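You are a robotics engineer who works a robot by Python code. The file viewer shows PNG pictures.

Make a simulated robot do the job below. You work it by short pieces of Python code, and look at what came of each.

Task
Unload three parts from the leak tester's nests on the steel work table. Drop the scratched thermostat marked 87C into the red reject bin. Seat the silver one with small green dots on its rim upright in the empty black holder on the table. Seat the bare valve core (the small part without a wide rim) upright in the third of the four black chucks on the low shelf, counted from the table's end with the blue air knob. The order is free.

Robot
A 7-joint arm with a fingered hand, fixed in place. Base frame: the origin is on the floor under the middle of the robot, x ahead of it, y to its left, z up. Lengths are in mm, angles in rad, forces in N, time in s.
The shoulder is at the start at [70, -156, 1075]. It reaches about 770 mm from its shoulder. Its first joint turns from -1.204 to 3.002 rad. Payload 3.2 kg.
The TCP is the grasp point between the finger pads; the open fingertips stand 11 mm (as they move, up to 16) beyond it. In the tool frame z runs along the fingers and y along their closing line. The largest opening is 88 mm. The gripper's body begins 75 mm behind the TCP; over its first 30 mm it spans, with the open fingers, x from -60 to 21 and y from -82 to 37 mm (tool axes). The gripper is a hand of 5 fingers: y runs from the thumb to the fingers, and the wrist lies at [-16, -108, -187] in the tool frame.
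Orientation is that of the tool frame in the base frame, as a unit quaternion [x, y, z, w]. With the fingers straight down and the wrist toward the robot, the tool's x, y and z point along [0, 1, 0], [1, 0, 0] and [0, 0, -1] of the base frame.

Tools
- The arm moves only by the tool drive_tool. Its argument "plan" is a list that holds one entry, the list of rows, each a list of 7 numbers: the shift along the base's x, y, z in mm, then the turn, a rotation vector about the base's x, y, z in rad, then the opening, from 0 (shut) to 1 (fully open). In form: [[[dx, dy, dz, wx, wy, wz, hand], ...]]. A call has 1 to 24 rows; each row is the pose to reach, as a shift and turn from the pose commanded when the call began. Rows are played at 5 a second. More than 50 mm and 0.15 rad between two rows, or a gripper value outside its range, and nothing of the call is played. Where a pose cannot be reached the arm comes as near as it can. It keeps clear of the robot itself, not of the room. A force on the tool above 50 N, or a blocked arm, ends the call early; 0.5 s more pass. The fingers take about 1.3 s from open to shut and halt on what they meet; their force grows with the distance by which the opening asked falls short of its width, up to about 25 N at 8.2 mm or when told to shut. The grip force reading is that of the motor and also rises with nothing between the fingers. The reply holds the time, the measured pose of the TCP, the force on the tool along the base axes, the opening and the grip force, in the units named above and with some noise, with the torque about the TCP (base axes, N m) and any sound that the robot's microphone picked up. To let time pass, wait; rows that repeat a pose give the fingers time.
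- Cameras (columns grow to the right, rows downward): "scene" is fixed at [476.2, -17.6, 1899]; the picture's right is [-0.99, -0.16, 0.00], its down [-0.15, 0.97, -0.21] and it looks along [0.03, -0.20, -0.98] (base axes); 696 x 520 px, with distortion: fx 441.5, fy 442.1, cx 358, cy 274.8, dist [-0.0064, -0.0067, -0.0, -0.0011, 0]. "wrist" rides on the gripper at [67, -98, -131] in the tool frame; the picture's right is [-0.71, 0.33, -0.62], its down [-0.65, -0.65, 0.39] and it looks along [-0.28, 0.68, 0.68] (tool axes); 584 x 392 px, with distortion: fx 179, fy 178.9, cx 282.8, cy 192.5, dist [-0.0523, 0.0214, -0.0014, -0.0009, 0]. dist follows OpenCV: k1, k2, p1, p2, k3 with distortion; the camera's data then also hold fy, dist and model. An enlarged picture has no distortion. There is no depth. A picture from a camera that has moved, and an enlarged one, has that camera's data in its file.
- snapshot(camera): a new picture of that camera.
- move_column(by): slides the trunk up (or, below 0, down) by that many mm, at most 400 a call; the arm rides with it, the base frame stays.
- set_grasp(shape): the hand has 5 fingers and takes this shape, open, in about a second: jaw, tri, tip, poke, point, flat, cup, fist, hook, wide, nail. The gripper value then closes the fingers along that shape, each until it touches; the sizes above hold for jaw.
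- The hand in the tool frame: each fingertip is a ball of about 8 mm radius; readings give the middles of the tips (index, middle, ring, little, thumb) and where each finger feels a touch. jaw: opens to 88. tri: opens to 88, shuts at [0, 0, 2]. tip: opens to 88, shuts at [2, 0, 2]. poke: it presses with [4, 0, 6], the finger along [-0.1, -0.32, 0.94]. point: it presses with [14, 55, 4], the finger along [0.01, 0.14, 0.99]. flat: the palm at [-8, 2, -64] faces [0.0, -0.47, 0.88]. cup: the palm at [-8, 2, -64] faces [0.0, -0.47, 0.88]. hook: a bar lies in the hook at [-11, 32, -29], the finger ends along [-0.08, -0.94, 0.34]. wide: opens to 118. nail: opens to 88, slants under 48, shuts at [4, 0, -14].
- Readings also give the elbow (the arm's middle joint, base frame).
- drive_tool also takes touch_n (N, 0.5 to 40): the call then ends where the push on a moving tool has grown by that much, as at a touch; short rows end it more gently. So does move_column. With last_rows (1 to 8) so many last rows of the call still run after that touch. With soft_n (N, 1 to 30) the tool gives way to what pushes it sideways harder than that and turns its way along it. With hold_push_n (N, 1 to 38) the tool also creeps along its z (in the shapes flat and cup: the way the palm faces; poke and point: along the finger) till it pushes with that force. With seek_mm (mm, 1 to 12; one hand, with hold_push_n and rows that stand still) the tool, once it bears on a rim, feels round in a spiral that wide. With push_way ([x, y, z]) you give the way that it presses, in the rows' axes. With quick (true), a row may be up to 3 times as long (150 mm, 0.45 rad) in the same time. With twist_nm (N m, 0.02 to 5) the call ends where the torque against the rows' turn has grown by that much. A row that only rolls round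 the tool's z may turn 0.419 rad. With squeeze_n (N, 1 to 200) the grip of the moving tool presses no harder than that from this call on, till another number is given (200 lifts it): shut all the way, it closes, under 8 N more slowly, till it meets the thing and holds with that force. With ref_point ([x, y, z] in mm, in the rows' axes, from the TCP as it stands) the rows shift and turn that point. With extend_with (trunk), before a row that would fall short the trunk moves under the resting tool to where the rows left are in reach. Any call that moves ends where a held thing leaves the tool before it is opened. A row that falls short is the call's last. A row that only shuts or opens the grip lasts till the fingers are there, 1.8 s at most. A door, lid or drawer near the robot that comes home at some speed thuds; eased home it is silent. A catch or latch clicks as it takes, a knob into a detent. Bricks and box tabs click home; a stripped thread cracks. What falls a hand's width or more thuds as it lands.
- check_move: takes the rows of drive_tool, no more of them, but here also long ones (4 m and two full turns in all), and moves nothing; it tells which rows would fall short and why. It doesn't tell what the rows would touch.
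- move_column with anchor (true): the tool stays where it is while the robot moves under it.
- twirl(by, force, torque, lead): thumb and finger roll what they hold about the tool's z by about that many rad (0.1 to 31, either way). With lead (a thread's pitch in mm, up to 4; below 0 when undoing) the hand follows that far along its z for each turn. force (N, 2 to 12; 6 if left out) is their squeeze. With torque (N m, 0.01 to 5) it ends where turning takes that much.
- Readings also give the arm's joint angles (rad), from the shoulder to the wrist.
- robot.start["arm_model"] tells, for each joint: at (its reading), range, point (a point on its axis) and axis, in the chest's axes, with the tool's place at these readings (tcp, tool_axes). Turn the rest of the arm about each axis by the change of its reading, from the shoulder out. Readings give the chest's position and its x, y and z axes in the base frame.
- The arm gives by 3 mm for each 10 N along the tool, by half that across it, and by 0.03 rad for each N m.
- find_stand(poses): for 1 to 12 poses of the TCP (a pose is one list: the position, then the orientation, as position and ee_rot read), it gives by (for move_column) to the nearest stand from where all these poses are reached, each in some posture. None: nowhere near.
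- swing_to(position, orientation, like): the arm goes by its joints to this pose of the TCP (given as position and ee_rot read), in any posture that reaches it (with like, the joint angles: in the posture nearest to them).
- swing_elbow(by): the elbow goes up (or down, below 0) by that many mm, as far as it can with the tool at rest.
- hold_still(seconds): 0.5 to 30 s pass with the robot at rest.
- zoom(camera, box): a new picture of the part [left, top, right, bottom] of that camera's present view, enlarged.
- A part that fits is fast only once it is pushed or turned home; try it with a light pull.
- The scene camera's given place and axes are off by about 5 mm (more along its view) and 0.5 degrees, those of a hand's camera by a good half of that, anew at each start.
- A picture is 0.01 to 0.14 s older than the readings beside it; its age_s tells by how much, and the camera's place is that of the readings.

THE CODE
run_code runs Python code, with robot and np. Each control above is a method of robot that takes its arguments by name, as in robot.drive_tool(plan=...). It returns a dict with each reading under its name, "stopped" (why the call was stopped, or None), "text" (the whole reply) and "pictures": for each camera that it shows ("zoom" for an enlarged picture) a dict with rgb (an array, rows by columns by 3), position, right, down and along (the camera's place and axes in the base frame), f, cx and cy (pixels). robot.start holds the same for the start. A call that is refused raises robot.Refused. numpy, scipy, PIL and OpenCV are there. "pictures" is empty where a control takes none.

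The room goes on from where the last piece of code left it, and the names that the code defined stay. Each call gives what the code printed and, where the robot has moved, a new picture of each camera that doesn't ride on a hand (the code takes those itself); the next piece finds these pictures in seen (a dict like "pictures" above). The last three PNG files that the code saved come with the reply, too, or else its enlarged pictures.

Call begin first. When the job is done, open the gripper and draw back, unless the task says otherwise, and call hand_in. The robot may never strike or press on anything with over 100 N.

Request:
begin()

```text
The code runs in /workdir/runs/start0.
t: 0.0
position: [379.5, 101.0, 1237.9]
ee_rot: [0.707, 0.707, -0.001, 0.001]
ft_force: [0.3, -0.9, -0.8]
moment: [-0.02, -0.01, -0.02]
gripper_width: 87.8
grip_force: 0.1
shape: jaw
fingertips: [[9.1, 49.2, -1.3], [-9.7, 51.9, 3.1], [-27.8, 51.0, -1.4], [-45.4, 46.5, -19.9], [0.5, -52.1, 1.8]]
joint angles: [2.658, 0.188, 1.524, 1.316, 1.983, 1.712, -1.995]
elbow: [185.0, -174.1, 1295.8]
trunk travel left (down, up): [-700.0, 140.0]
chest position: [0.6, 0.5, 1074.7]
chest axes: [[1.0, 0.0002, -0.0003], [-0.0002, 1.0, 0.0004], [0.0003, -0.0004, 1.0]]
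at 0 s; pictures: scene
```

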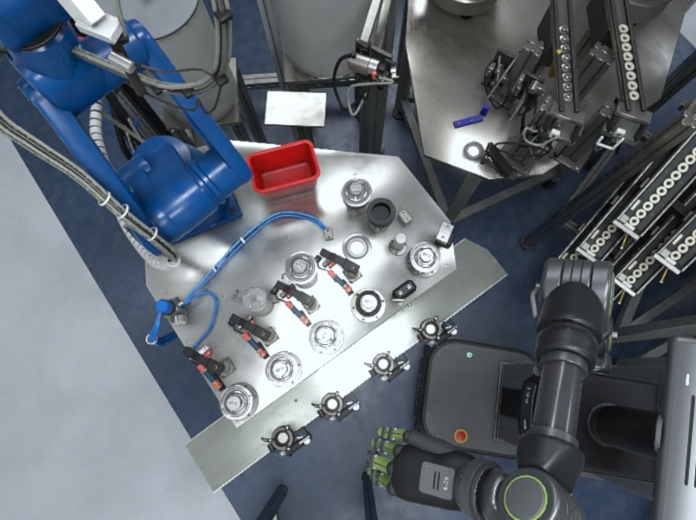

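```python
import pprint
s=robot.start
pprint.pprint({k:v for k,v in s.items() if k!='pictures'})
for k,v in s['pictures'].items():
    print(k,{a:b for a,b in v.items() if a!='rgb'})
from PIL import Image
def save(p,name): Image.fromarray(np.asarray(p['rgb']).astype('uint8')).save(name)
z=robot.zoom(camera='scene',box=[260,150,470,330])
print({a:b for a,b in z['pictures']['zoom'].items() if a!='rgb'}); save(z['pictures']['zoom'],'z1.png')
z=robot.zoom(camera='scene',box=[190,280,460,480]); save(z['pictures']['zoom'],'z2.png')
w=robot.snapshot(camera='wrist'); save(w['pictures']['wrist'],'w.png')
print({a:b for a,b in w['pictures']['wrist'].items() if a!='rgb'})
```

```text
{'arm_model': {'at': [2.65831,
                      0.18919,
                      1.5228,
                      1.31615,
                      1.98339,
                      1.71269,
                      -1.99561],
               'axis': [[0.0, -1.0, 0.0004],
                        [0.8856, -0.0002, -0.4645],
                        [0.4562, -0.1877, 0.8699],
                        [-0.8804, 0.0473, 0.4719],
                        [0.2404, 0.9022, 0.3582],
                        [-0.7275, 0.4117, -0.5488],
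                        [0.6021, -0.0003, -0.7984]],
               'point': [[69.6, -89.6, 0.3],
                         [69.6, -155.2, 0.3],
                         [103.6, -169.2, 65.2],
                         [186.6, -174.3, 220.5],
                         [221.4, -99.0, 277.9],
                         [270.9, 86.6, 351.5],
                         [304.0, 86.5, 307.6]],
               'range': [[-1.15192, 2.96706],
                         [-0.40143, 2.56563],
                         [-2.56563, 2.56563],
                         [0.03491, 2.51327],
                         [-2.86234, 2.86234],
                         [-2.00713, 2.00713],
                         [-3.00197, 3.00197]],
               'slides': [False, False, False, False, False, False, False],
               'tcp': [378.7, 102.7, 164.8],
               'tool_axes': [[-0.0001, 1.0, -0.0005],
                             [1.0, 0.0001, 0.0003],
                             [0.0003, -0.0005, -1.0]]},
 'chest axes': [[1.0, 0.0002, -0.0003],
                [-0.0002, 1.0, 0.0004],
                [0.0003, -0.0004, 1.0]],
 'chest position': [0.6, 0.5, 1074.7],
 'ee_rot': [0.707, 0.707, -0.001, 0.001],
 'elbow': [185.0, -174.1, 1295.8],
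 'fingertips': [[9.1, 49.2, -1.3],
                [-9.7, 51.9, 3.1],
                [-27.8, 51.0, -1.4],
                [-45.4, 46.5, -19.9],
                [0.5, -52.1, 1.8]],
 'ft_force': [0.3, -0.9, -0.8],
 'grip_force': 0.1,
 'gripper_width': 87.8,
 'joint angles': [2.658, 0.188, 1.524, 1.316, 1.983, 1.712, -1.995],
 'moment': [-0.02, -0.01, -0.02],
 'position': [379.5, 101.0, 1237.9],
 'shape': 'jaw',
 'stopped': None,
 't': 0.0,
 'text': 't: 0.0\n'
         'position: [379.5, 101.0, 1237.9]\n'
         'ee_rot: [0.707, 0.707, -0.001, 0.001]\n'
         'ft_force: [0.3, -0.9, -0.8]\n'
         'moment: [-0.02, -0.01, -0.02]\n'
         'gripper_width: 87.8\n'
         'grip_force: 0.1\n'
         'shape: jaw\n'
         'fingertips: [[9.1, 49.2, -1.3], [-9.7, 51.9, 3.1], [-27.8, 51.0, '
         '-1.4], [-45.4, 46.5, -19.9], [0.5, -52.1, 1.8]]\n'
         'joint angles: [2.658, 0.188, 1.524, 1.316, 1.983, 1.712, -1.995]\n'
         'elbow: [185.0, -174.1, 1295.8]\n'
         'trunk travel left (down, up): [-700.0, 140.0]\n'
         'chest position: [0.6, 0.5, 1074.7]\n'
         'chest axes: [[1.0, 0.0002, -0.0003], [-0.0002, 1.0, 0.0004], '
         '[0.0003, -0.0004, 1.0]]',
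 'trunk travel left (down, up)': [-700.0, 140.0]}
scene {'position': array([ 476.2,  -17.6, 1899. ]), 'right': array([-0.9879, -0.1553,  0.    ]), 'down': array([-0.152 ,  0.9664, -0.2071]), 'along': array([ 0.0322, -0.2046, -0.9783]), 'f': 441.5, 'cx': 358.0, 'cy': 274.8, 'fy': 442.1, 'dist': array([-0.0064, -0.0067, -0.    , -0.0011,  0.    ]), 'model': 'radial', 'age_s': 0.058}
wrist {'position': array([ 280.3,  168.9, 1369.6]), 'right': array([ 0.3319, -0.7075,  0.6239]), 'down': array([-0.6541, -0.6492, -0.3881]), 'along': array([ 0.6796, -0.2793, -0.6783]), 'f': 179.0, 'cx': 282.8, 'cy': 192.5, 'fy': 178.9, 'dist': array([-0.0523,  0.0214, -0.0014, -0.0009,  0.    ]), 'model': 'radial', 'age_s': 0.026}
{'position': array([ 476.2,  -17.6, 1899. ]), 'right': array([-0.9879, -0.1553,  0.    ]), 'down': array([-0.152 ,  0.9664, -0.2071]), 'along': array([ 0.0322, -0.2046, -0.9783]), 'f': 1268.7, 'cx': 327.4, 'cy': 358.7, 'age_s': 0.058}
{'position': array([ 280.3,  168.9, 1369.6]), 'right': array([ 0.3319, -0.7075,  0.6239]), 'down': array([-0.6541, -0.6492, -0.3881]), 'along': array([ 0.6796, -0.2793, -0.6783]), 'f': 179.0, 'cx': 282.8, 'cy': 192.5, 'fy': 178.9, 'dist': array([-0.0523,  0.0214, -0.0014, -0.0009,  0.    ]), 'model': 'radial', 'age_s': 0.026}
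at 0 s; pictures: z1.png, z2.png, w.png
```

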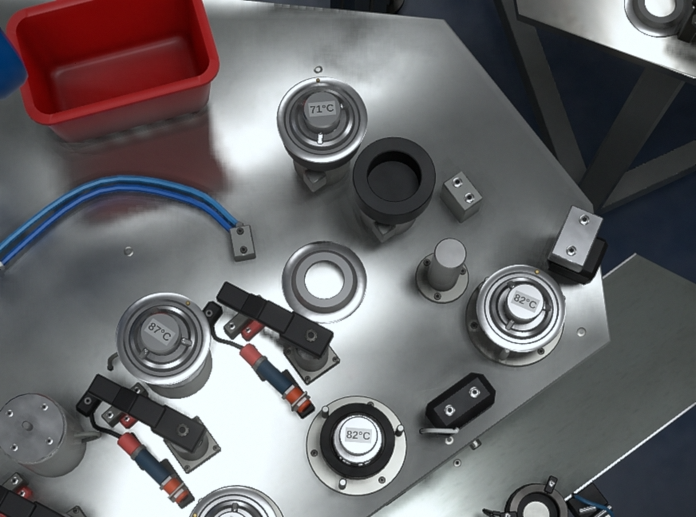

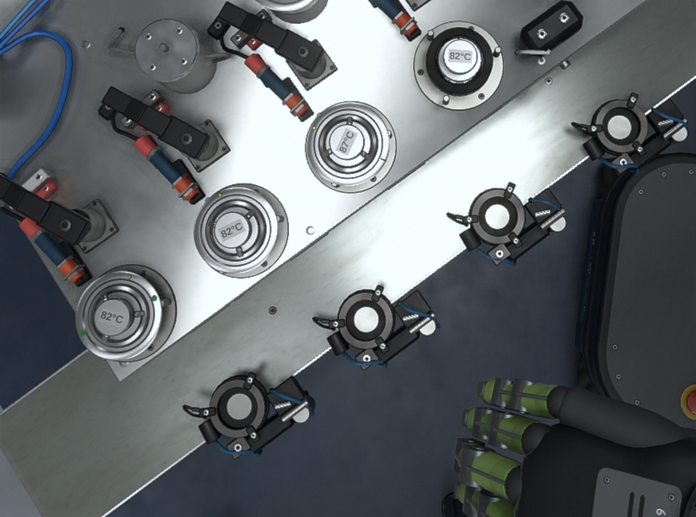

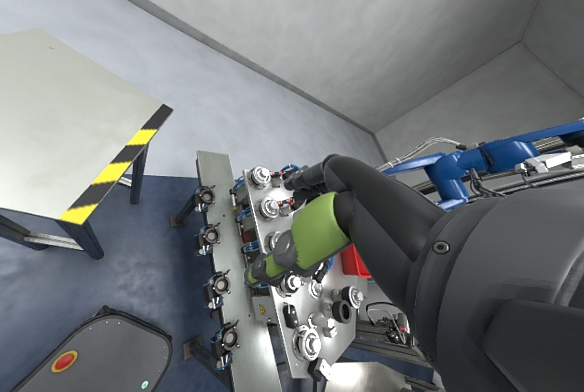

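```python
def zm(cam,c,r,name=None):
    z=robot.zoom(camera=cam,box=[c[0]-r*4/3,c[1]-r,c[0]+r*4/3,c[1]+r])['pictures']['zoom']
    if name: save(z,name)
    return z
zs=[zm('scene',c,30) for c in [(301,268),(326,337),(283,369),(238,401),(368,304),(424,258),(357,192),(381,213)]]
print(zs[0]['rgb'].shape, zs[0]['f'])
im=[z['rgb'] for z in zs]
Image.fromarray(np.vstack([np.hstack(im[0:2]),np.hstack(im[2:4])])).save('a.png')
Image.fromarray(np.vstack([np.hstack(im[4:6]),np.hstack(im[6:8])])).save('b.png')
```

```text
(517, 696, 3) 3806.1
at 0 s; pictures: a.png, b.png
```

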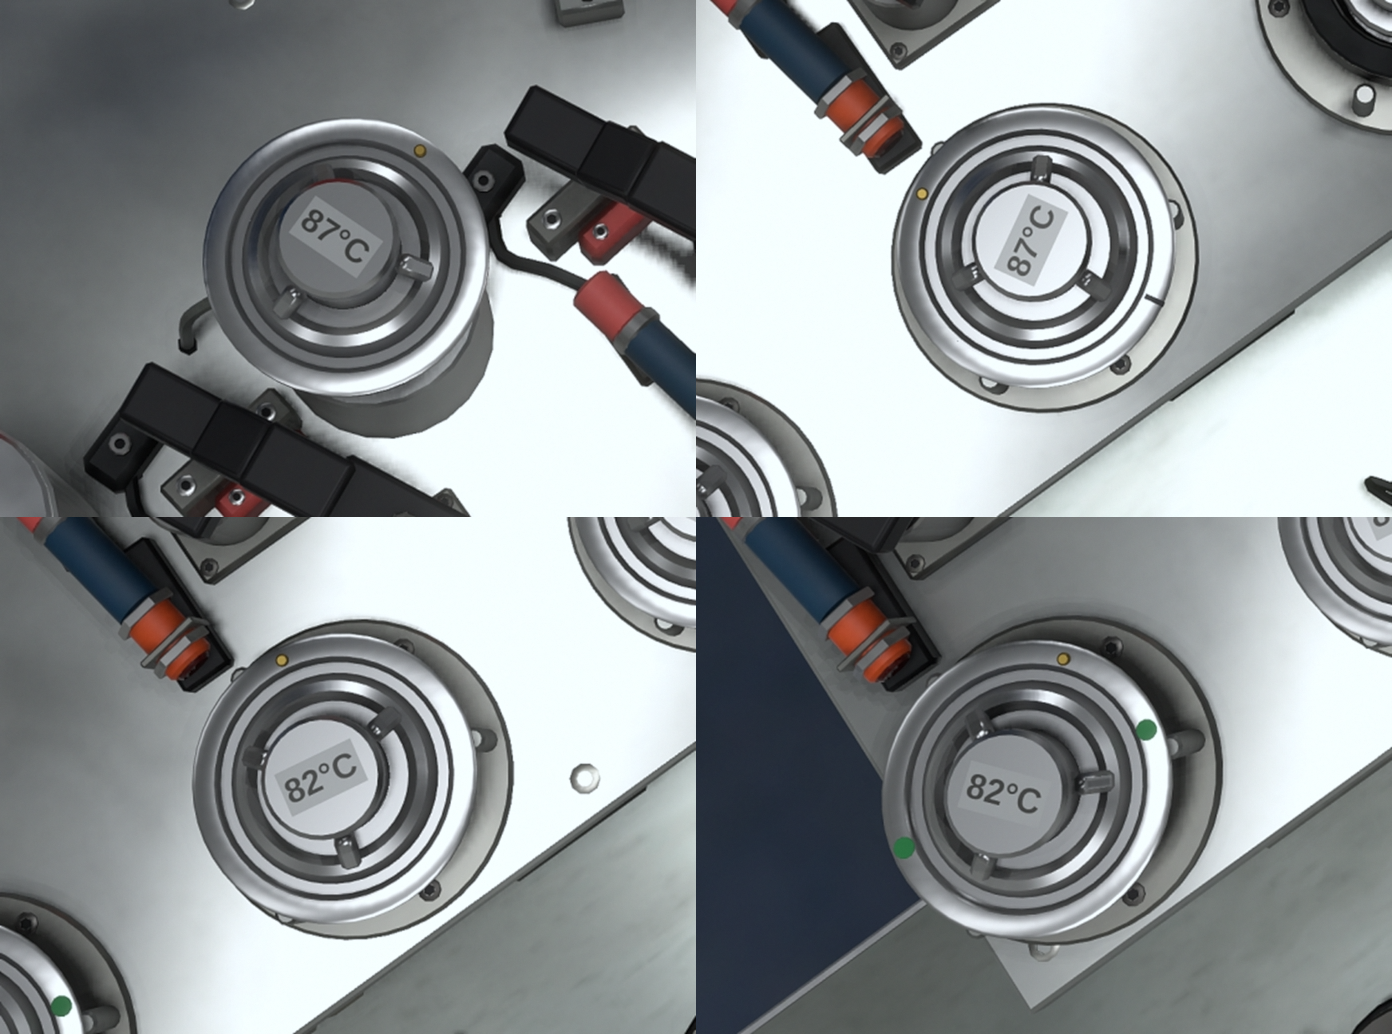

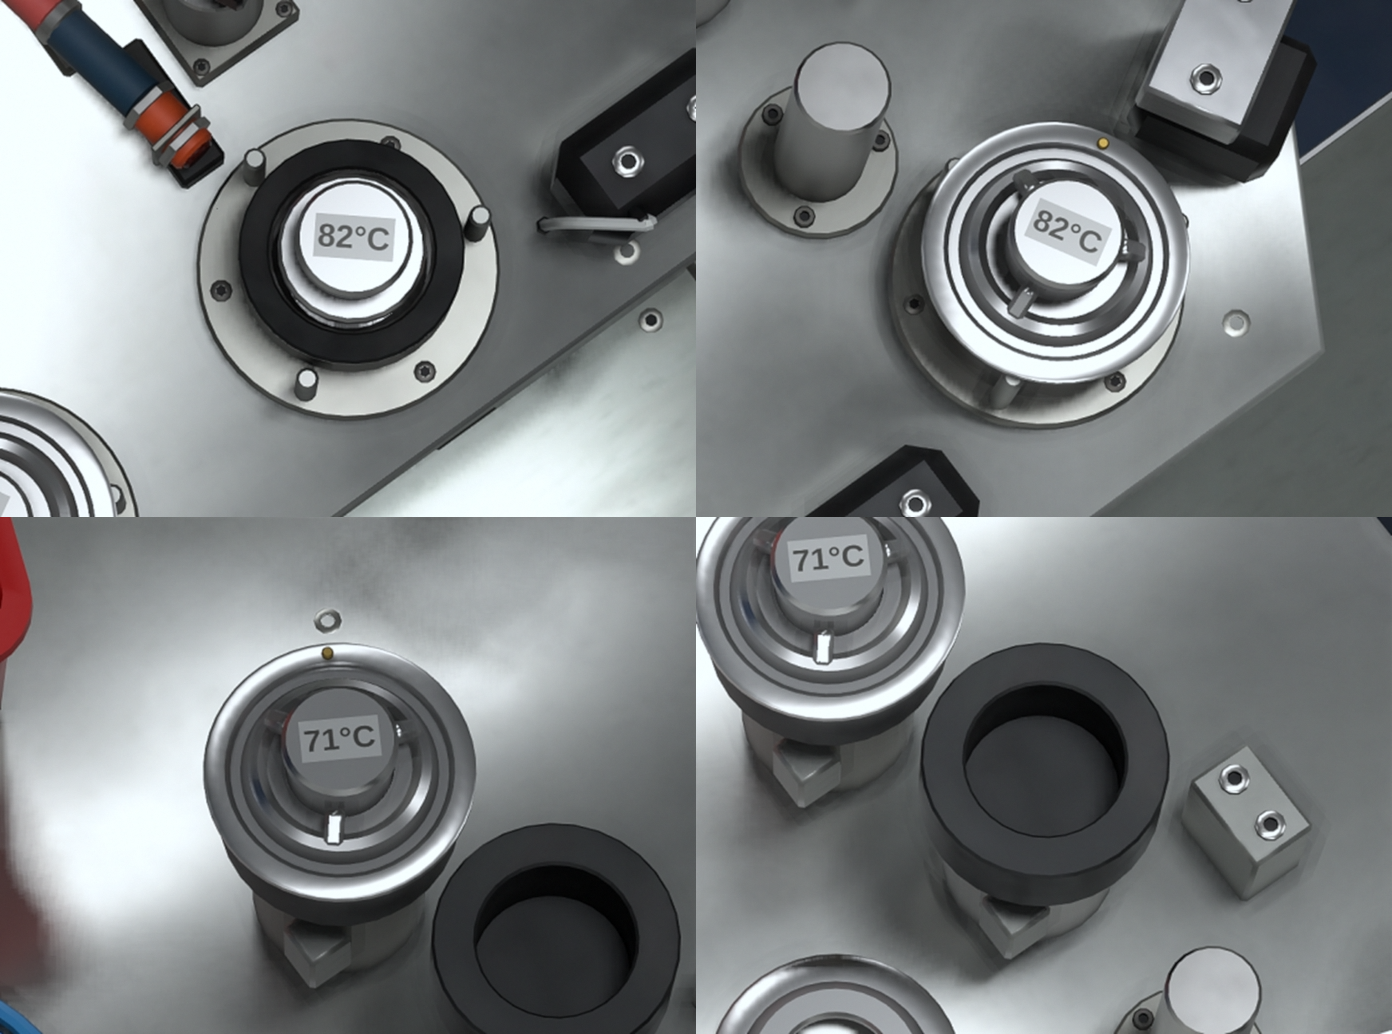

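```python
import cv2
from scipy.spatial.transform import Rotation as Rot
def ray(p,uv):
    u,v=uv
    if 'dist' in p and p.get('dist') is not None:
        K=np.array([[p['f'],0,p['cx']],[0,p.get('fy',p['f']),p['cy']],[0,0,1.]])
        x,y=cv2.undistortPoints(np.array([[[u,v]]],float),K,np.array(p['dist'],float))[0,0]
    else:
        x=(u-p['cx'])/p['f']; y=(v-p['cy'])/p.get('fy',p['f'])
    d=np.array(p['right'])*x+np.array(p['down'])*y+np.array(p['along'])
    return np.array(p['position'],float),d/np.linalg.norm(d)
def proj(p,X):
    X=np.atleast_2d(np.array(X,float))-p['position']
    c=np.stack([X@p['right'],X@p['down'],X@p['along']],1)
    if 'dist' in p and p.get('dist') is not None:
        K=np.array([[p['f'],0,p['cx']],[0,p.get('fy',p['f']),p['cy']],[0,0,1.]])
        r=cv2.projectPoints(c,np.zeros(3),np.zeros(3),K,np.array(p['dist'],float))[0][:,0]
    else:
        r=np.stack([c[:,0]/c[:,2]*p['f']+p['cx'],c[:,1]/c[:,2]*p.get('fy',p['f'])+p['cy']],1)
    return r if len(r)>1 else r[0]
def atz(p,uv,z):
    o,d=ray(p,uv); return o+d*(z-o[2])/d[2]
def tri(obs):
    A=np.zeros((3,3));b=np.zeros(3);rs=[ray(p,uv) for p,uv in obs]
    for o,d in rs:
        M=np.eye(3)-np.outer(d,d);A+=M;b+=M@o
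    X=np.linalg.solve(A,b)
    return X,[float(np.linalg.norm(np.cross(X-o,d))) for o,d in rs]
np.set_printoptions(precision=1,suppress=True,linewidth=160)
w1=zm('wrist',(255,215),60,'w1.png'); w2=zm('wrist',(290,315),70,'w2.png')
for w in (w1,w2): print({a:b for a,b in w.items() if a!='rgb'})
```

```text
{'position': array([ 280.3,  168.9, 1369.6]), 'right': array([ 0.3, -0.7,  0.6]), 'down': array([-0.7, -0.6, -0.4]), 'along': array([ 0.7, -0.3, -0.7]), 'f': 570.8, 'cx': 383.2, 'cy': 121.3, 'age_s': 0.026}
{'position': array([ 280.3,  168.9, 1369.6]), 'right': array([ 0.3, -0.7,  0.6]), 'down': array([-0.7, -0.6, -0.4]), 'along': array([ 0.7, -0.3, -0.7]), 'f': 476.1, 'cx': 271.4, 'cy': -140.5, 'age_s': 0.026}
at 0 s; pictures: w1.png, w2.png
```

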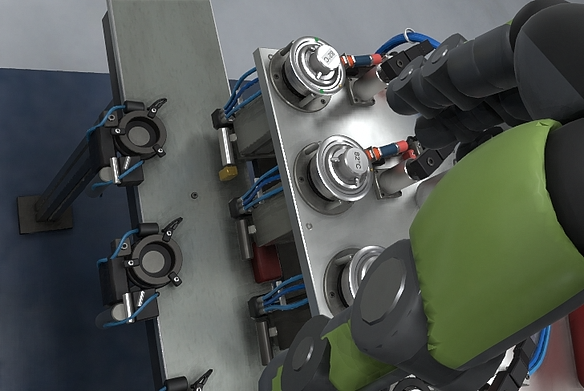

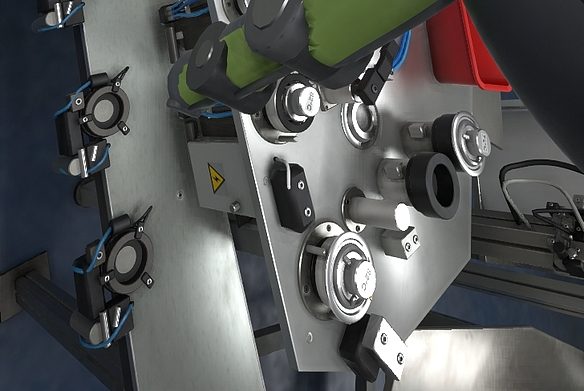

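```python
for n,o in dict(n1=[(zs[3],(309,277)),(w1,(328,57))],n2=[(zs[2],(321,260)),(w1,(357,160))],core=[(zs[4],(353,233)),(w2,(308,101))],n5=[(zs[5],(371,231)),(w2,(365,276))],t71=[(zs[6],(339,221)),(w2,(483,141))],holder=[(zs[7],(349,243)),(w2,(440,186))],
   hole=[(zs[2],(585,261)),(w1,(309,227))],hole2=[(zs[5],(540,323)),(w2,(310,338))]).items():
    print(n,tri(o))
cz=[zm('scene',c,30) for c in [(283,438),(333,404),(384,364),(431,329)]]
im=[z['rgb'] for z in cz]
Image.fromarray(np.vstack([np.hstack(im[0:2]),np.hstack(im[2:4])])).save('a.png')
wc=[zm('wrist',c,25) for c in [(205,196),(211,237),(222,286),(229,338)]]
im=[z['rgb'] for z in wc]
Image.fromarray(np.vstack([np.hstack(im[0:2]),np.hstack(im[2:4])])).save('b.png')
print(im[0].shape)
```

```text
n1 (array([718.6,  88.8, 949.3]), [3.649693465944179, 3.6496934659443276])
n2 (array([635.7,   6.3, 952.1]), [3.7620474618385815, 3.7620474618385407])
core (array([ 472.4, -164.4,  950.7]), [3.9074561669506562, 3.9074561669505536])
n5 (array([ 362.2, -283.5,  957.6]), [2.7464873776195344, 2.7464873776195082])
t71 (array([ 537.5, -395.5, 1004.4]), [2.691155656194413, 2.6911556561944345])
holder (array([ 474.7, -363.2,  972.8]), [4.042797420979144, 4.042797420979313])
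hole (array([577.4,  -3. , 895.3]), [4.698854972890819, 4.698854972890862])
hole2 (array([ 306.6, -280.4,  905.1]), [4.2203389363111325, 4.2203389363112])
(391, 584, 3)
at 0 s; pictures: a.png, b.png
```

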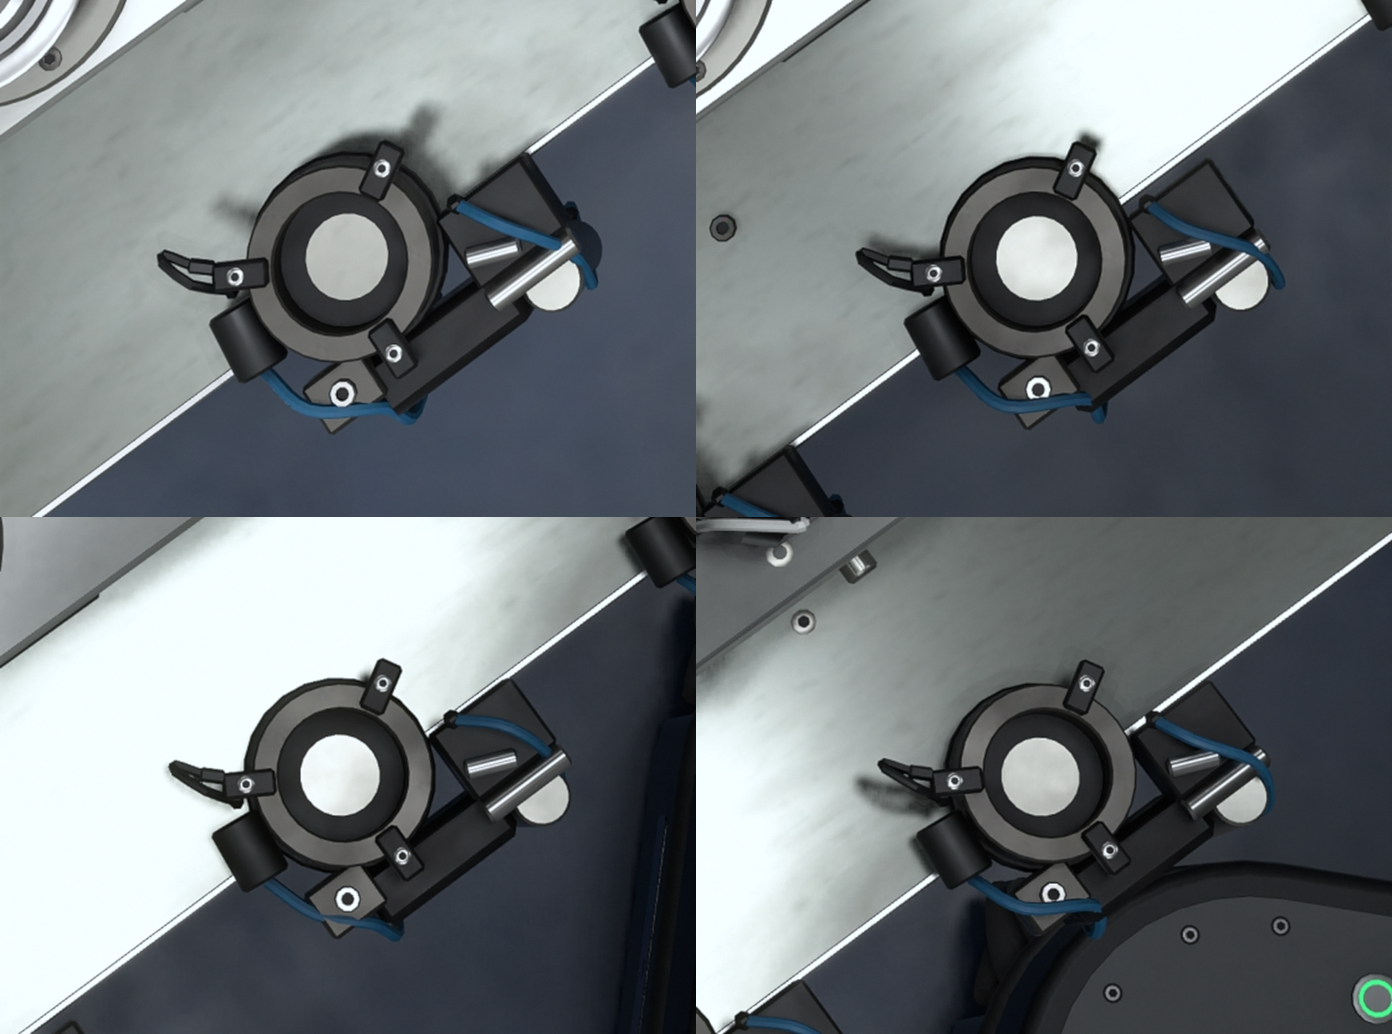

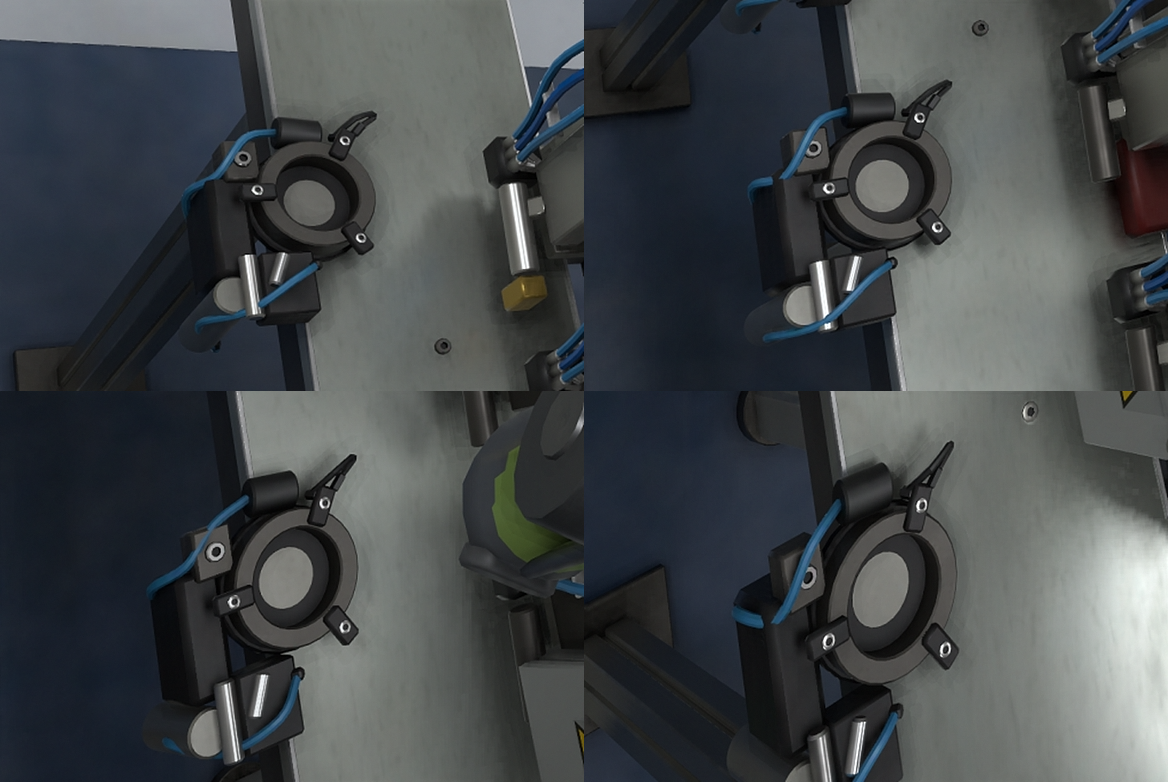

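```python
for n,o in dict(c1=[(cz[0],(346,257)),(wc[0],(309,203))],c2=[(cz[1],(1036-696,257)),(wc[1],(883-584,185))],c3=[(cz[2],(340,775-517)),(wc[2],(286,577-391))],c4=[(cz[3],(1040-696,776-517)),(wc[3],(881-584,589-391))],
 s1=[(cz[2],(246,784-517)),(wc[2],(324,503-391))],s2=[(cz[2],(383,683-517)),(wc[2],(345,627-391))],s3=[(cz[2],(402,855-517)),(wc[2],(234,601-391))],
 shelf=[(cz[1],(722-696,228)),(wc[0],(443,346))]).items():
    print(n,tri(o))
P0=robot.start['pictures']['scene']
print('knob',atz(P0,(165,307),950),'bin',atz(P0,(284,165),970))
a=zm('scene',(285,170),40,'a.png')
b=zm('scene',(185,320),50,'b.png')
```

```text
c1 (array([635.7, 177.5, 721.5]), [4.559693358063366, 4.5596933580634404])
c2 (array([524.9,  76.2, 727.2]), [4.939125246226672, 4.939125246226617])
c3 (array([409.6, -42. , 735.7]), [5.277328314644205, 5.2773283146441585])
c4 (array([ 299.8, -148. ,  742.5]), [5.050466259934035, 5.050466259933894])
s1 (array([437.7, -34.9, 751.6]), [5.253674694334115, 5.253674694334047])
s2 (array([401.8, -69.8, 754.8]), [5.236894785526045, 5.23689478552596])
s3 (array([389.2, -21.6, 753.2]), [5.242123631601325, 5.242123631601348])
shelf (array([619.6,  83. , 720.7]), [4.776458256760769, 4.776458256760884])
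knob [909.  -80.9 950. ] bin [ 712.2 -437.2  970. ]
at 0 s; pictures: a.png, b.png
```

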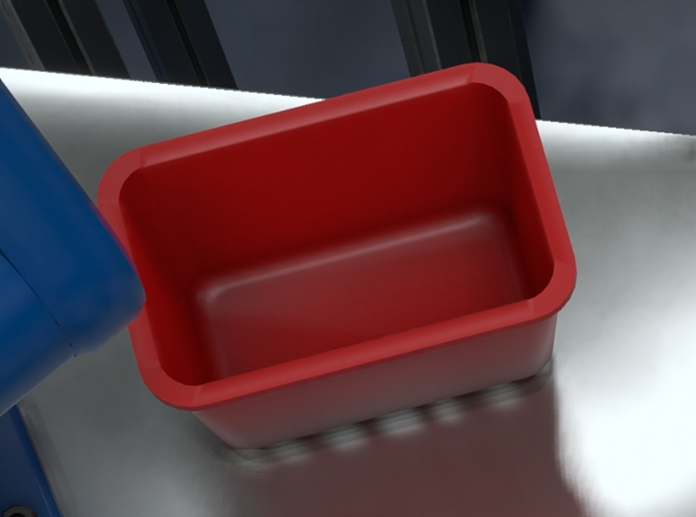

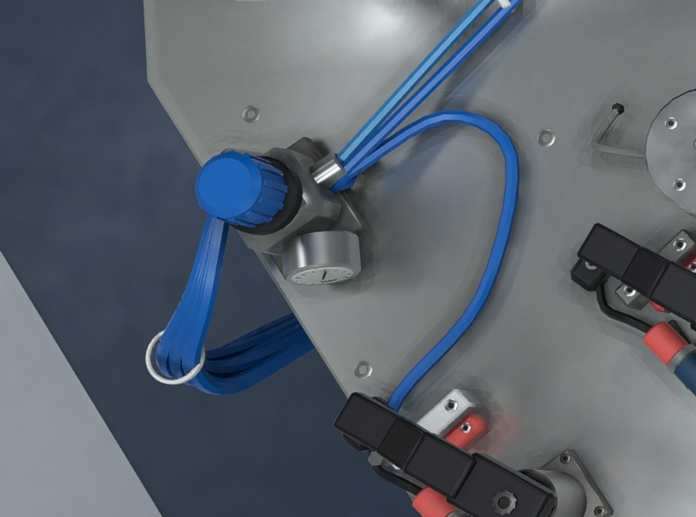

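```python
r=robot.set_grasp(shape='tri'); print(r['text'])
def Rtool(yaw,tilt=0.,roll=0.):
    # yaw: heading of tool y (deg) ; tilt: fingers lean forward along the heading (deg)
    R0=np.array([[0,1,0],[1,0,0],[0,0,-1.]]).T
    return Rot.from_euler('z',yaw,degrees=True).as_matrix()@Rot.from_euler('y',-tilt,degrees=True).as_matrix()@Rot.from_euler('x',roll,degrees=True).as_matrix()@R0
def q(R): return [float(x) for x in Rot.from_matrix(R).as_quat()]
for n,p,yaws in [('n1',(718,89,945),(10,20,30)),('n3',(555,-78,945),(0,20,45)),('core',(472,-164,945),(0,20,45,-45)),('holder',(475,-363,1000),(-45,-25,0)),('c3',(410,-42,775),(-45,0,20,45)),('bin',(690,-440,1030),(-35,-25))]:
    for y in yaws:
        out=[]
        for t in (0,10,15,20,30):
            try:
                f=robot.find_stand(poses=[list(p)+q(Rtool(y,t))])
                out.append((t,f.get('by')))
            except robot.Refused as e: out.append((t,str(e)))
        print(n,y,out)
print(f)
```

```text
t: 0.9
position: [379.5, 100.8, 1238.0]
ee_rot: [0.707, 0.707, -0.001, 0.001]
ft_force: [-1.5, 0.5, -0.2]
moment: [0.0, -0.03, 0.01]
gripper_width: 87.9
grip_force: 0.1
shape: tri
fingertips: [[9.9, 49.6, -0.7], [-9.7, 51.9, 3.1], [-27.9, -5.2, -43.8], [-42.4, -6.9, -47.7], [0.5, -52.1, 1.8]]
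joint angles: [2.658, 0.188, 1.522, 1.316, 1.983, 1.712, -1.995]
elbow: [185.0, -174.1, 1295.8]
trunk travel left (down, up): [-700.0, 140.0]
chest position: [0.5, 0.5, 1074.7]
chest axes: [[1.0, 0.0, -0.0003], [0.0, 1.0, 0.0004], [0.0003, -0.0004, 1.0]]
n1 10 [(0, None), (10, None), (15, None), (20, None), (30, 0.0)]
n1 20 [(0, None), (10, None), (15, None), (20, None), (30, 0.0)]
n1 30 [(0, None), (10, None), (15, None), (20, None), (30, 0.0)]
n3 0 [(0, 0.0), (10, 0.0), (15, 0.0), (20, 0.0), (30, 0.0)]
n3 20 [(0, 0.0), (10, 0.0), (15, 0.0), (20, 0.0), (30, 0.0)]
n3 45 [(0, 0.0), (10, 0.0), (15, 0.0), (20, 0.0), (30, 0.0)]
core 0 [(0, 0.0), (10, 0.0), (15, 0.0), (20, 0.0), (30, -100.0)]
core 20 [(0, 0.0), (10, 0.0), (15, 0.0), (20, 0.0), (30, 0.0)]
core 45 [(0, 0.0), (10, 0.0), (15, 0.0), (20, 0.0), (30, 0.0)]
core -45 [(0, 0.0), (10, 0.0), (15, 0.0), (20, 0.0), (30, 0.0)]
holder -45 [(0, 0.0), (10, 0.0), (15, 0.0), (20, 0.0), (30, 0.0)]
holder -25 [(0, 0.0), (10, 0.0), (15, 0.0), (20, 0.0), (30, 0.0)]
holder 0 [(0, 0.0), (10, 0.0), (15, 0.0), (20, 0.0), (30, 0.0)]
c3 -45 [(0, 0.0), (10, 0.0), (15, 0.0), (20, 0.0), (30, 0.0)]
c3 0 [(0, 0.0), (10, 0.0), (15, 0.0), (20, 0.0), (30, 0.0)]
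c3 20 [(0, 0.0), (10, 0.0), (15, 0.0), (20, 0.0), (30, 0.0)]
c3 45 [(0, 0.0), (10, 0.0), (15, 0.0), (20, 0.0), (30, 0.0)]
bin -35 [(0, None), (10, None), (15, None), (20, 100.0), (30, 0.0)]
bin -25 [(0, None), (10, None), (15, None), (20, 100.0), (30, 0.0)]
{'stopped': None, 'text': 'by: 0.0', 'by': 0.0, 'pictures': {}}
at 1 s; pictures: scene
```

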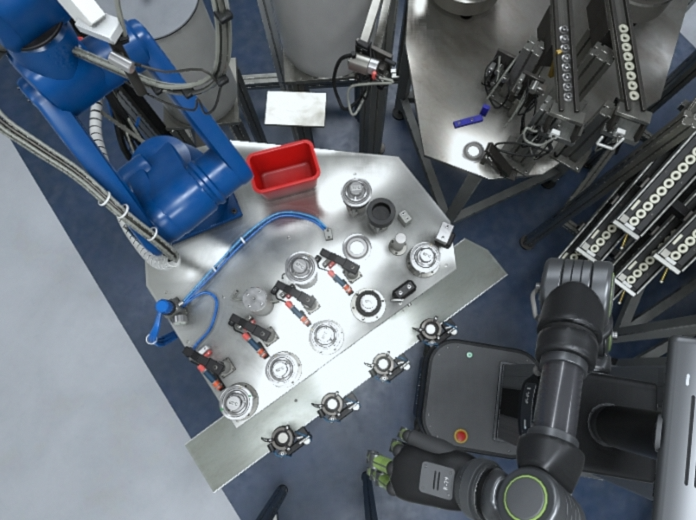

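```python
S={'r':r,'open':1.0}
def upd(r):
    if 'position' in r: S['r']=r
    return r
def pose():
    r=S['r']; return np.array(r['position'],float),Rot.from_quat(r['ee_rot']).as_matrix()
def brief(r=None):
    r=r or S['r']
    print('t',r['t'],'pos',r['position'],'q',r['ee_rot'],'F',r['ft_force'],'M',r['moment'],'w',r['gripper_width'],'gf',r['grip_force'],'elbow',r['elbow'],'chestz',r['chest position'][2],'stopped',r['stopped'])
    for l in r['text'].split('\n'):
        if l.split(':')[0] not in ('t','position','ee_rot','ft_force','moment','gripper_width','grip_force','shape','fingertips','joint angles','elbow','trunk travel left (down, up)','chest position','chest axes'): print('   >',l)
def rows_to(p,R=None,op=None,step=35.,rstep=0.1,nmin=1):
    p0,R0=pose()
    if R is None: w=np.zeros(3)
    else: w=Rot.from_matrix(R@R0.T).as_rotvec()
    d=np.array(p,float)-p0
    n=int(max(nmin,np.ceil(np.linalg.norm(d)/step),np.ceil(np.linalg.norm(w)/rstep)))
    op=S['open'] if op is None else op
    return [[float(x) for x in list(d*(i+1)/n)+list(w*(i+1)/n)+[op]] for i in range(n)]
def chk(p,R=None):
    rows=rows_to(p,R,step=60,rstep=.2)[:24]
    return robot.check_move(plan=[rows])['text']
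def go(p,R=None,op=None,step=35.,rstep=0.1,quiet=False,**kw):
    for it in range(6):
        rows=rows_to(p,R,op,step,rstep)
        if op is not None: S['open']=op
        r=upd(robot.drive_tool(plan=[rows[:24]],**kw))
        if r['stopped'] or len(rows)<=24: break
    if not quiet: brief(r)
    return r
def rel(d,n=1,op=None,hold=0,quiet=False,**kw):
    if op is not None: S['open']=op
    d=np.array(d,float)
    rows=[[float(x) for x in list(d*(i+1)/n)+[0,0,0,S['open']]] for i in range(n)]
    rows+=[rows[-1]]*hold
    r=upd(robot.drive_tool(plan=[rows],**kw))
    if not quiet: brief(r)
    return r
V={}
def snap(name):
    r=robot.snapshot(camera='wrist'); p=r['pictures']['wrist']; p['pose']=pose(); V[name]=p; save(p,name+'.png'); return p
print(chk((430,-60,1110),Rtool(10)))
print(chk((380,-230,1110),Rtool(-30)))
print(robot.snapshot(camera='wrist').keys())
```

```text
every row is in reach
fingertips at the last pose, as now bent (base frame): [[477.0, -40.0, 1112.0], [483.0, -59.0, 1108.0], [430.0, -87.0, 1155.0], [430.0, -101.0, 1159.0], [378.0, -68.0, 1109.0]]
every row is in reach
fingertips at the last pose, as now bent (base frame): [[428.0, -245.0, 1112.0], [420.0, -263.0, 1108.0], [361.0, -251.0, 1155.0], [352.0, -262.0, 1159.0], [335.0, -203.0, 1109.0]]
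dict_keys(['stopped', 'text', 'taken', 'pictures'])
at 1 s; pictures: scene
```

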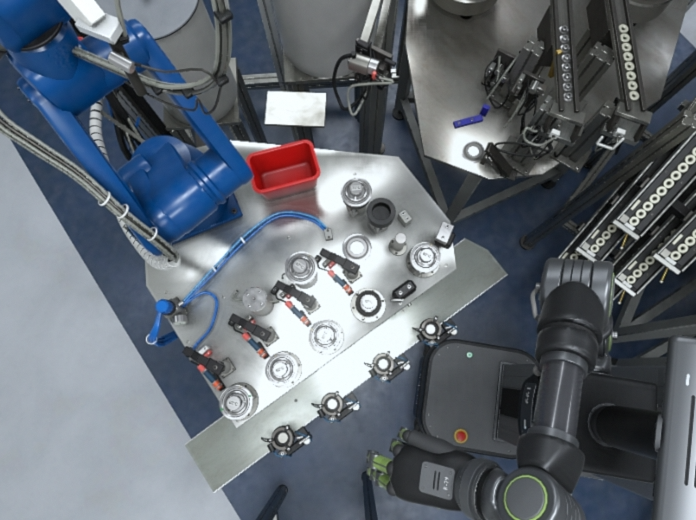

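```python
go((430,-60,1110),Rtool(10)); p=snap('v1')
```

```text
t 3.2 pos [430.4, -60.5, 1110.4] q [0.642, 0.766, 0.002, -0.002] F [0.0, -0.5, 0.0] M [0.02, -0.03, 0.0] w 87.9 gf 0.2 elbow [177.0, -342.2, 1199.8] chestz 1075.6 stopped None
   > joints allow a turn about the tool's z of: [2.094, -0.524]
at 3 s; pictures: scene, v1.png
```

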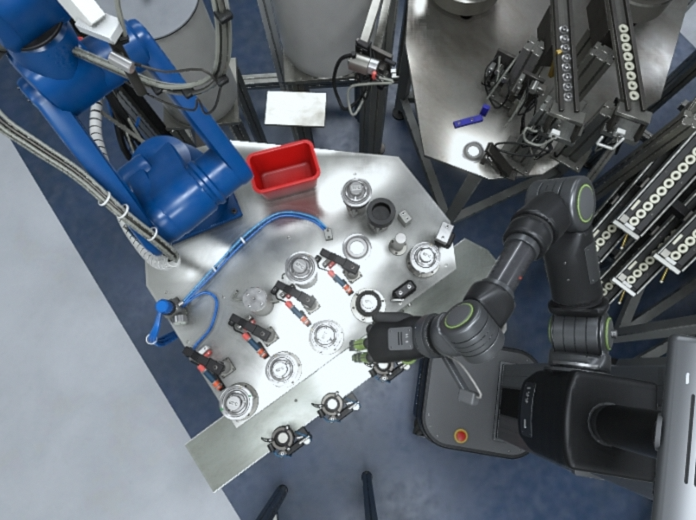

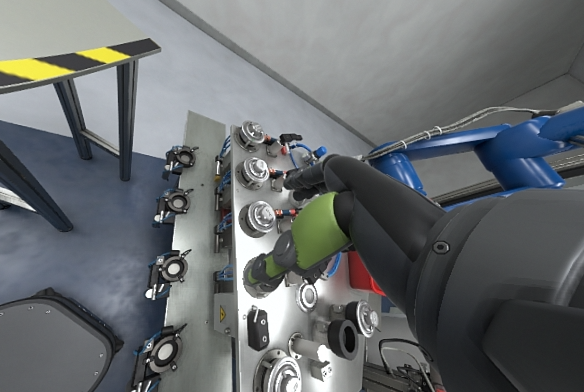

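```python
L=dict(c1=(636,177,740),c2=(525,72,740),c3=(410,-42,745),c4=(300,-148,745),n1=(718,89,935),n2=(636,6,935),n3=(554,-78,935),core=(472,-164,935),n5=(362,-283,935),t71=(537,-395,990),holder=(475,-363,970),t87=(630,-225,975))
Z={}
def zat(cam,p,X,mag=5.5):
    W,H=(584,392) if cam=='wrist' else (696,520)
    if (np.array(X)-p['position'])@p['along']<20: return None
    u,v=proj(p,X)
    if not(5<u<W-5 and 5<v<H-5): return None
    w=W/mag/2;h=H/mag/2
    u=min(max(u,w),W-w); v=min(max(v,h),H-h)
    return robot.zoom(camera=cam,box=[u-w,v-h,u+w,v+h])['pictures']['zoom']
def collect(name,keys=None):
    p=snap(name); Z[name]={}
    for k in (keys or L):
        z=zat('wrist',p,L[k])
        if z is not None: z['pose']=p['pose']; Z[name][k]=z
def mont(ims,name,cols=2,labels=None):
    h=max(i.shape[0] for i in ims); w=max(i.shape[1] for i in ims)
    rows=(len(ims)+cols-1)//cols
    M=np.zeros((rows*h,cols*w,3),np.uint8)
    for j,i in enumerate(ims):
        i=np.ascontiguousarray(i).copy()
        if labels: cv2.putText(i,str(labels[j]),(4,14),cv2.FONT_HERSHEY_SIMPLEX,0.5,(255,255,0),1)
        M[(j//cols)*h:(j//cols)*h+i.shape[0],(j%cols)*w:(j%cols)*w+i.shape[1]]=i
    Image.fromarray(M).save(name)
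collect('v1')
ks=['n1','n3','n5','holder']
mont([Z['v1'][k]['rgb'] for k in ks],'a.png',2,ks)
print([(k,z['f']) for k,z in Z['v1'].items()])
```

```text
[('c1', 949.8), ('c2', 947.4), ('c3', 934.4), ('c4', 932.1), ('n1', 958.2), ('n2', 971.9), ('n3', 969.4), ('core', 943.8), ('n5', 927.5), ('t71', 921.8), ('holder', 920.7), ('t87', 955.8)]
at 3 s; pictures: v1.png, a.png
```

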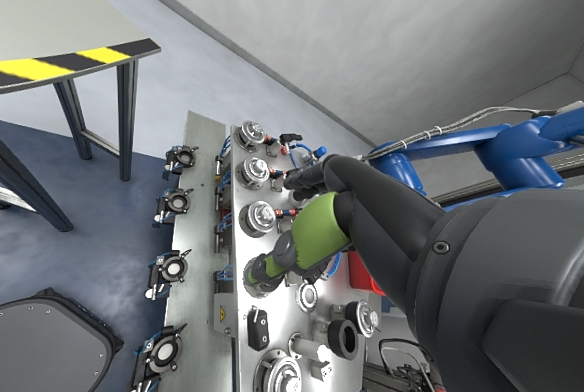

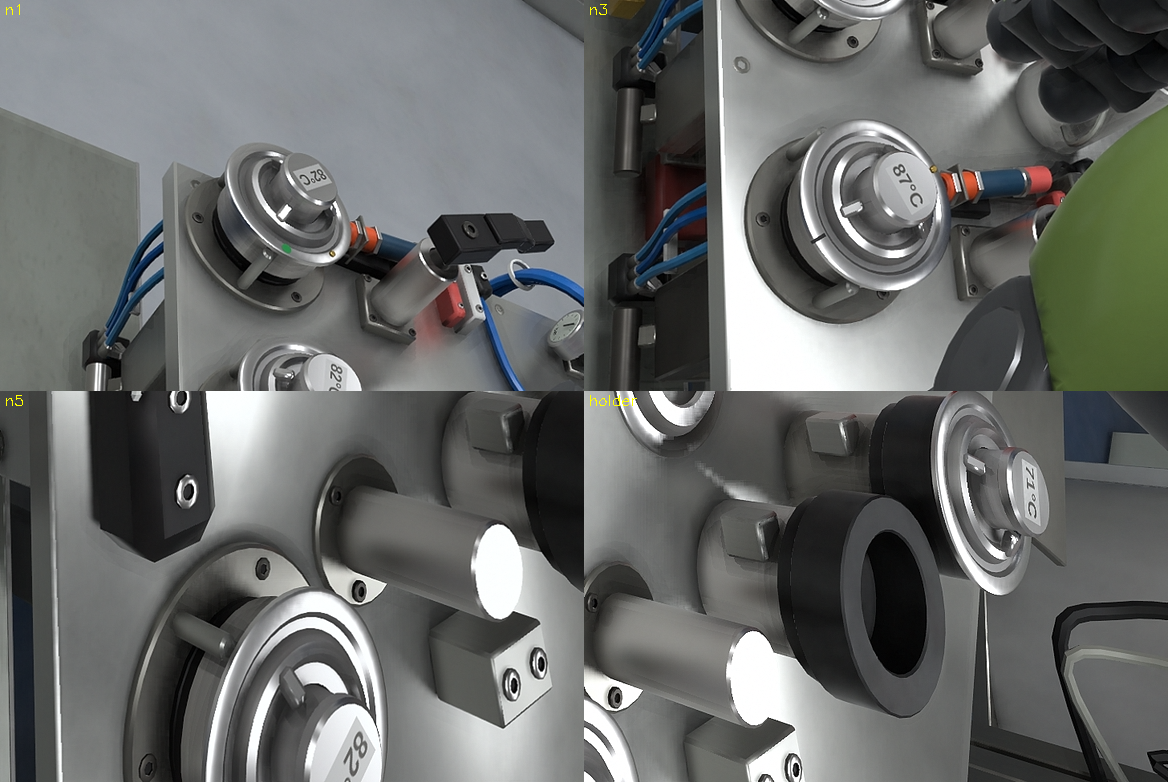

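```python
print(chk((420,-250,1110),Rtool(-25)))
go((420,-250,1110),Rtool(-25)); collect('v2')
ks=['core','n5','holder','c3']
mont([Z['v2'][k]['rgb'] for k in ks if k in Z['v2']],'a.png',2,ks)
```

```text
every row is in reach
fingertips at the last pose, as now bent (base frame): [[469.0, -260.0, 1112.0], [462.0, -279.0, 1108.0], [404.0, -272.0, 1158.0], [395.0, -283.0, 1164.0], [371.0, -226.0, 1109.0]]
t 5.7 pos [418.5, -248.7, 1110.1] q [0.845, 0.535, -0.001, -0.001] F [-1.2, -0.1, 0.0] M [-0.02, -0.03, 0.03] w 87.9 gf 0.0 elbow [119.9, -391.8, 1143.7] chestz 1075.6 stopped None
   > joints allow a turn about the tool's z of: [2.094, -0.698]
at 6 s; pictures: scene, v2.png, a.png
```

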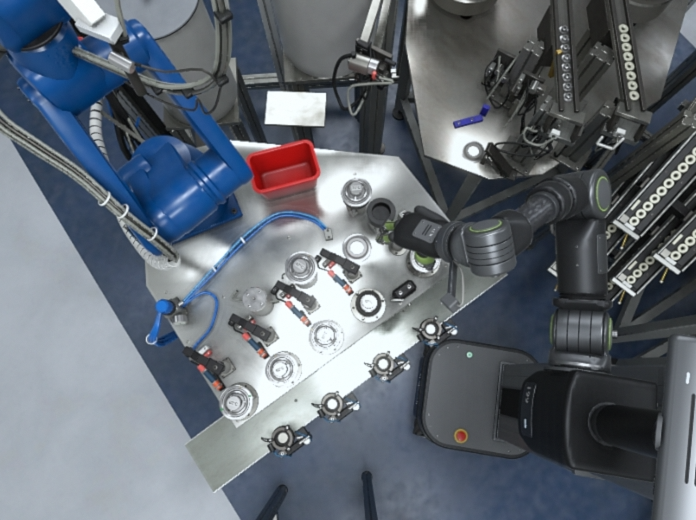

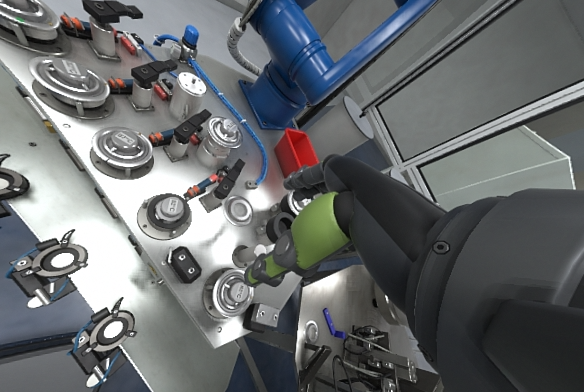

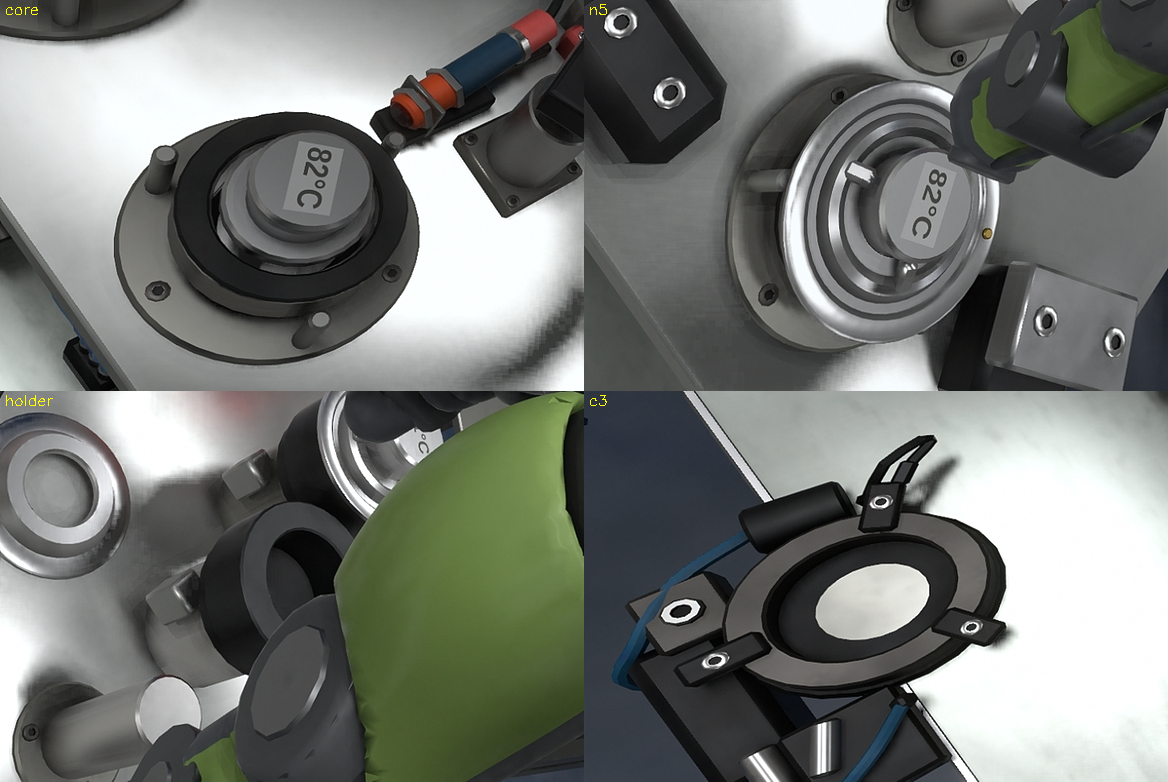

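```python
L['bin']=(700,-440,980)
print(chk((520,-370,1130),Rtool(-35)))
go((520,-370,1130),Rtool(-35)); collect('v3')
ks=['t87','bin','holder','t71']
mont([Z['v3'][k]['rgb'] for k in ks if k in Z['v3']],'a.png',2,ks)
```

```text
every row is in reach
fingertips at the last pose, as now bent (base frame): [[567.0, -390.0, 1132.0], [558.0, -407.0, 1128.0], [501.0, -390.0, 1178.0], [491.0, -400.0, 1184.0], [477.0, -339.0, 1128.0]]
t 7.3 pos [521.1, -370.2, 1131.0] q [0.886, 0.464, 0.0, 0.0] F [-0.2, -0.8, -0.4] M [-0.02, -0.01, 0.0] w 87.9 gf 0.0 elbow [159.2, -368.2, 1172.0] chestz 1075.6 stopped None
   > joints allow a turn about the tool's z of: [1.396, -0.524]
at 7 s; pictures: scene, v3.png, a.png
```

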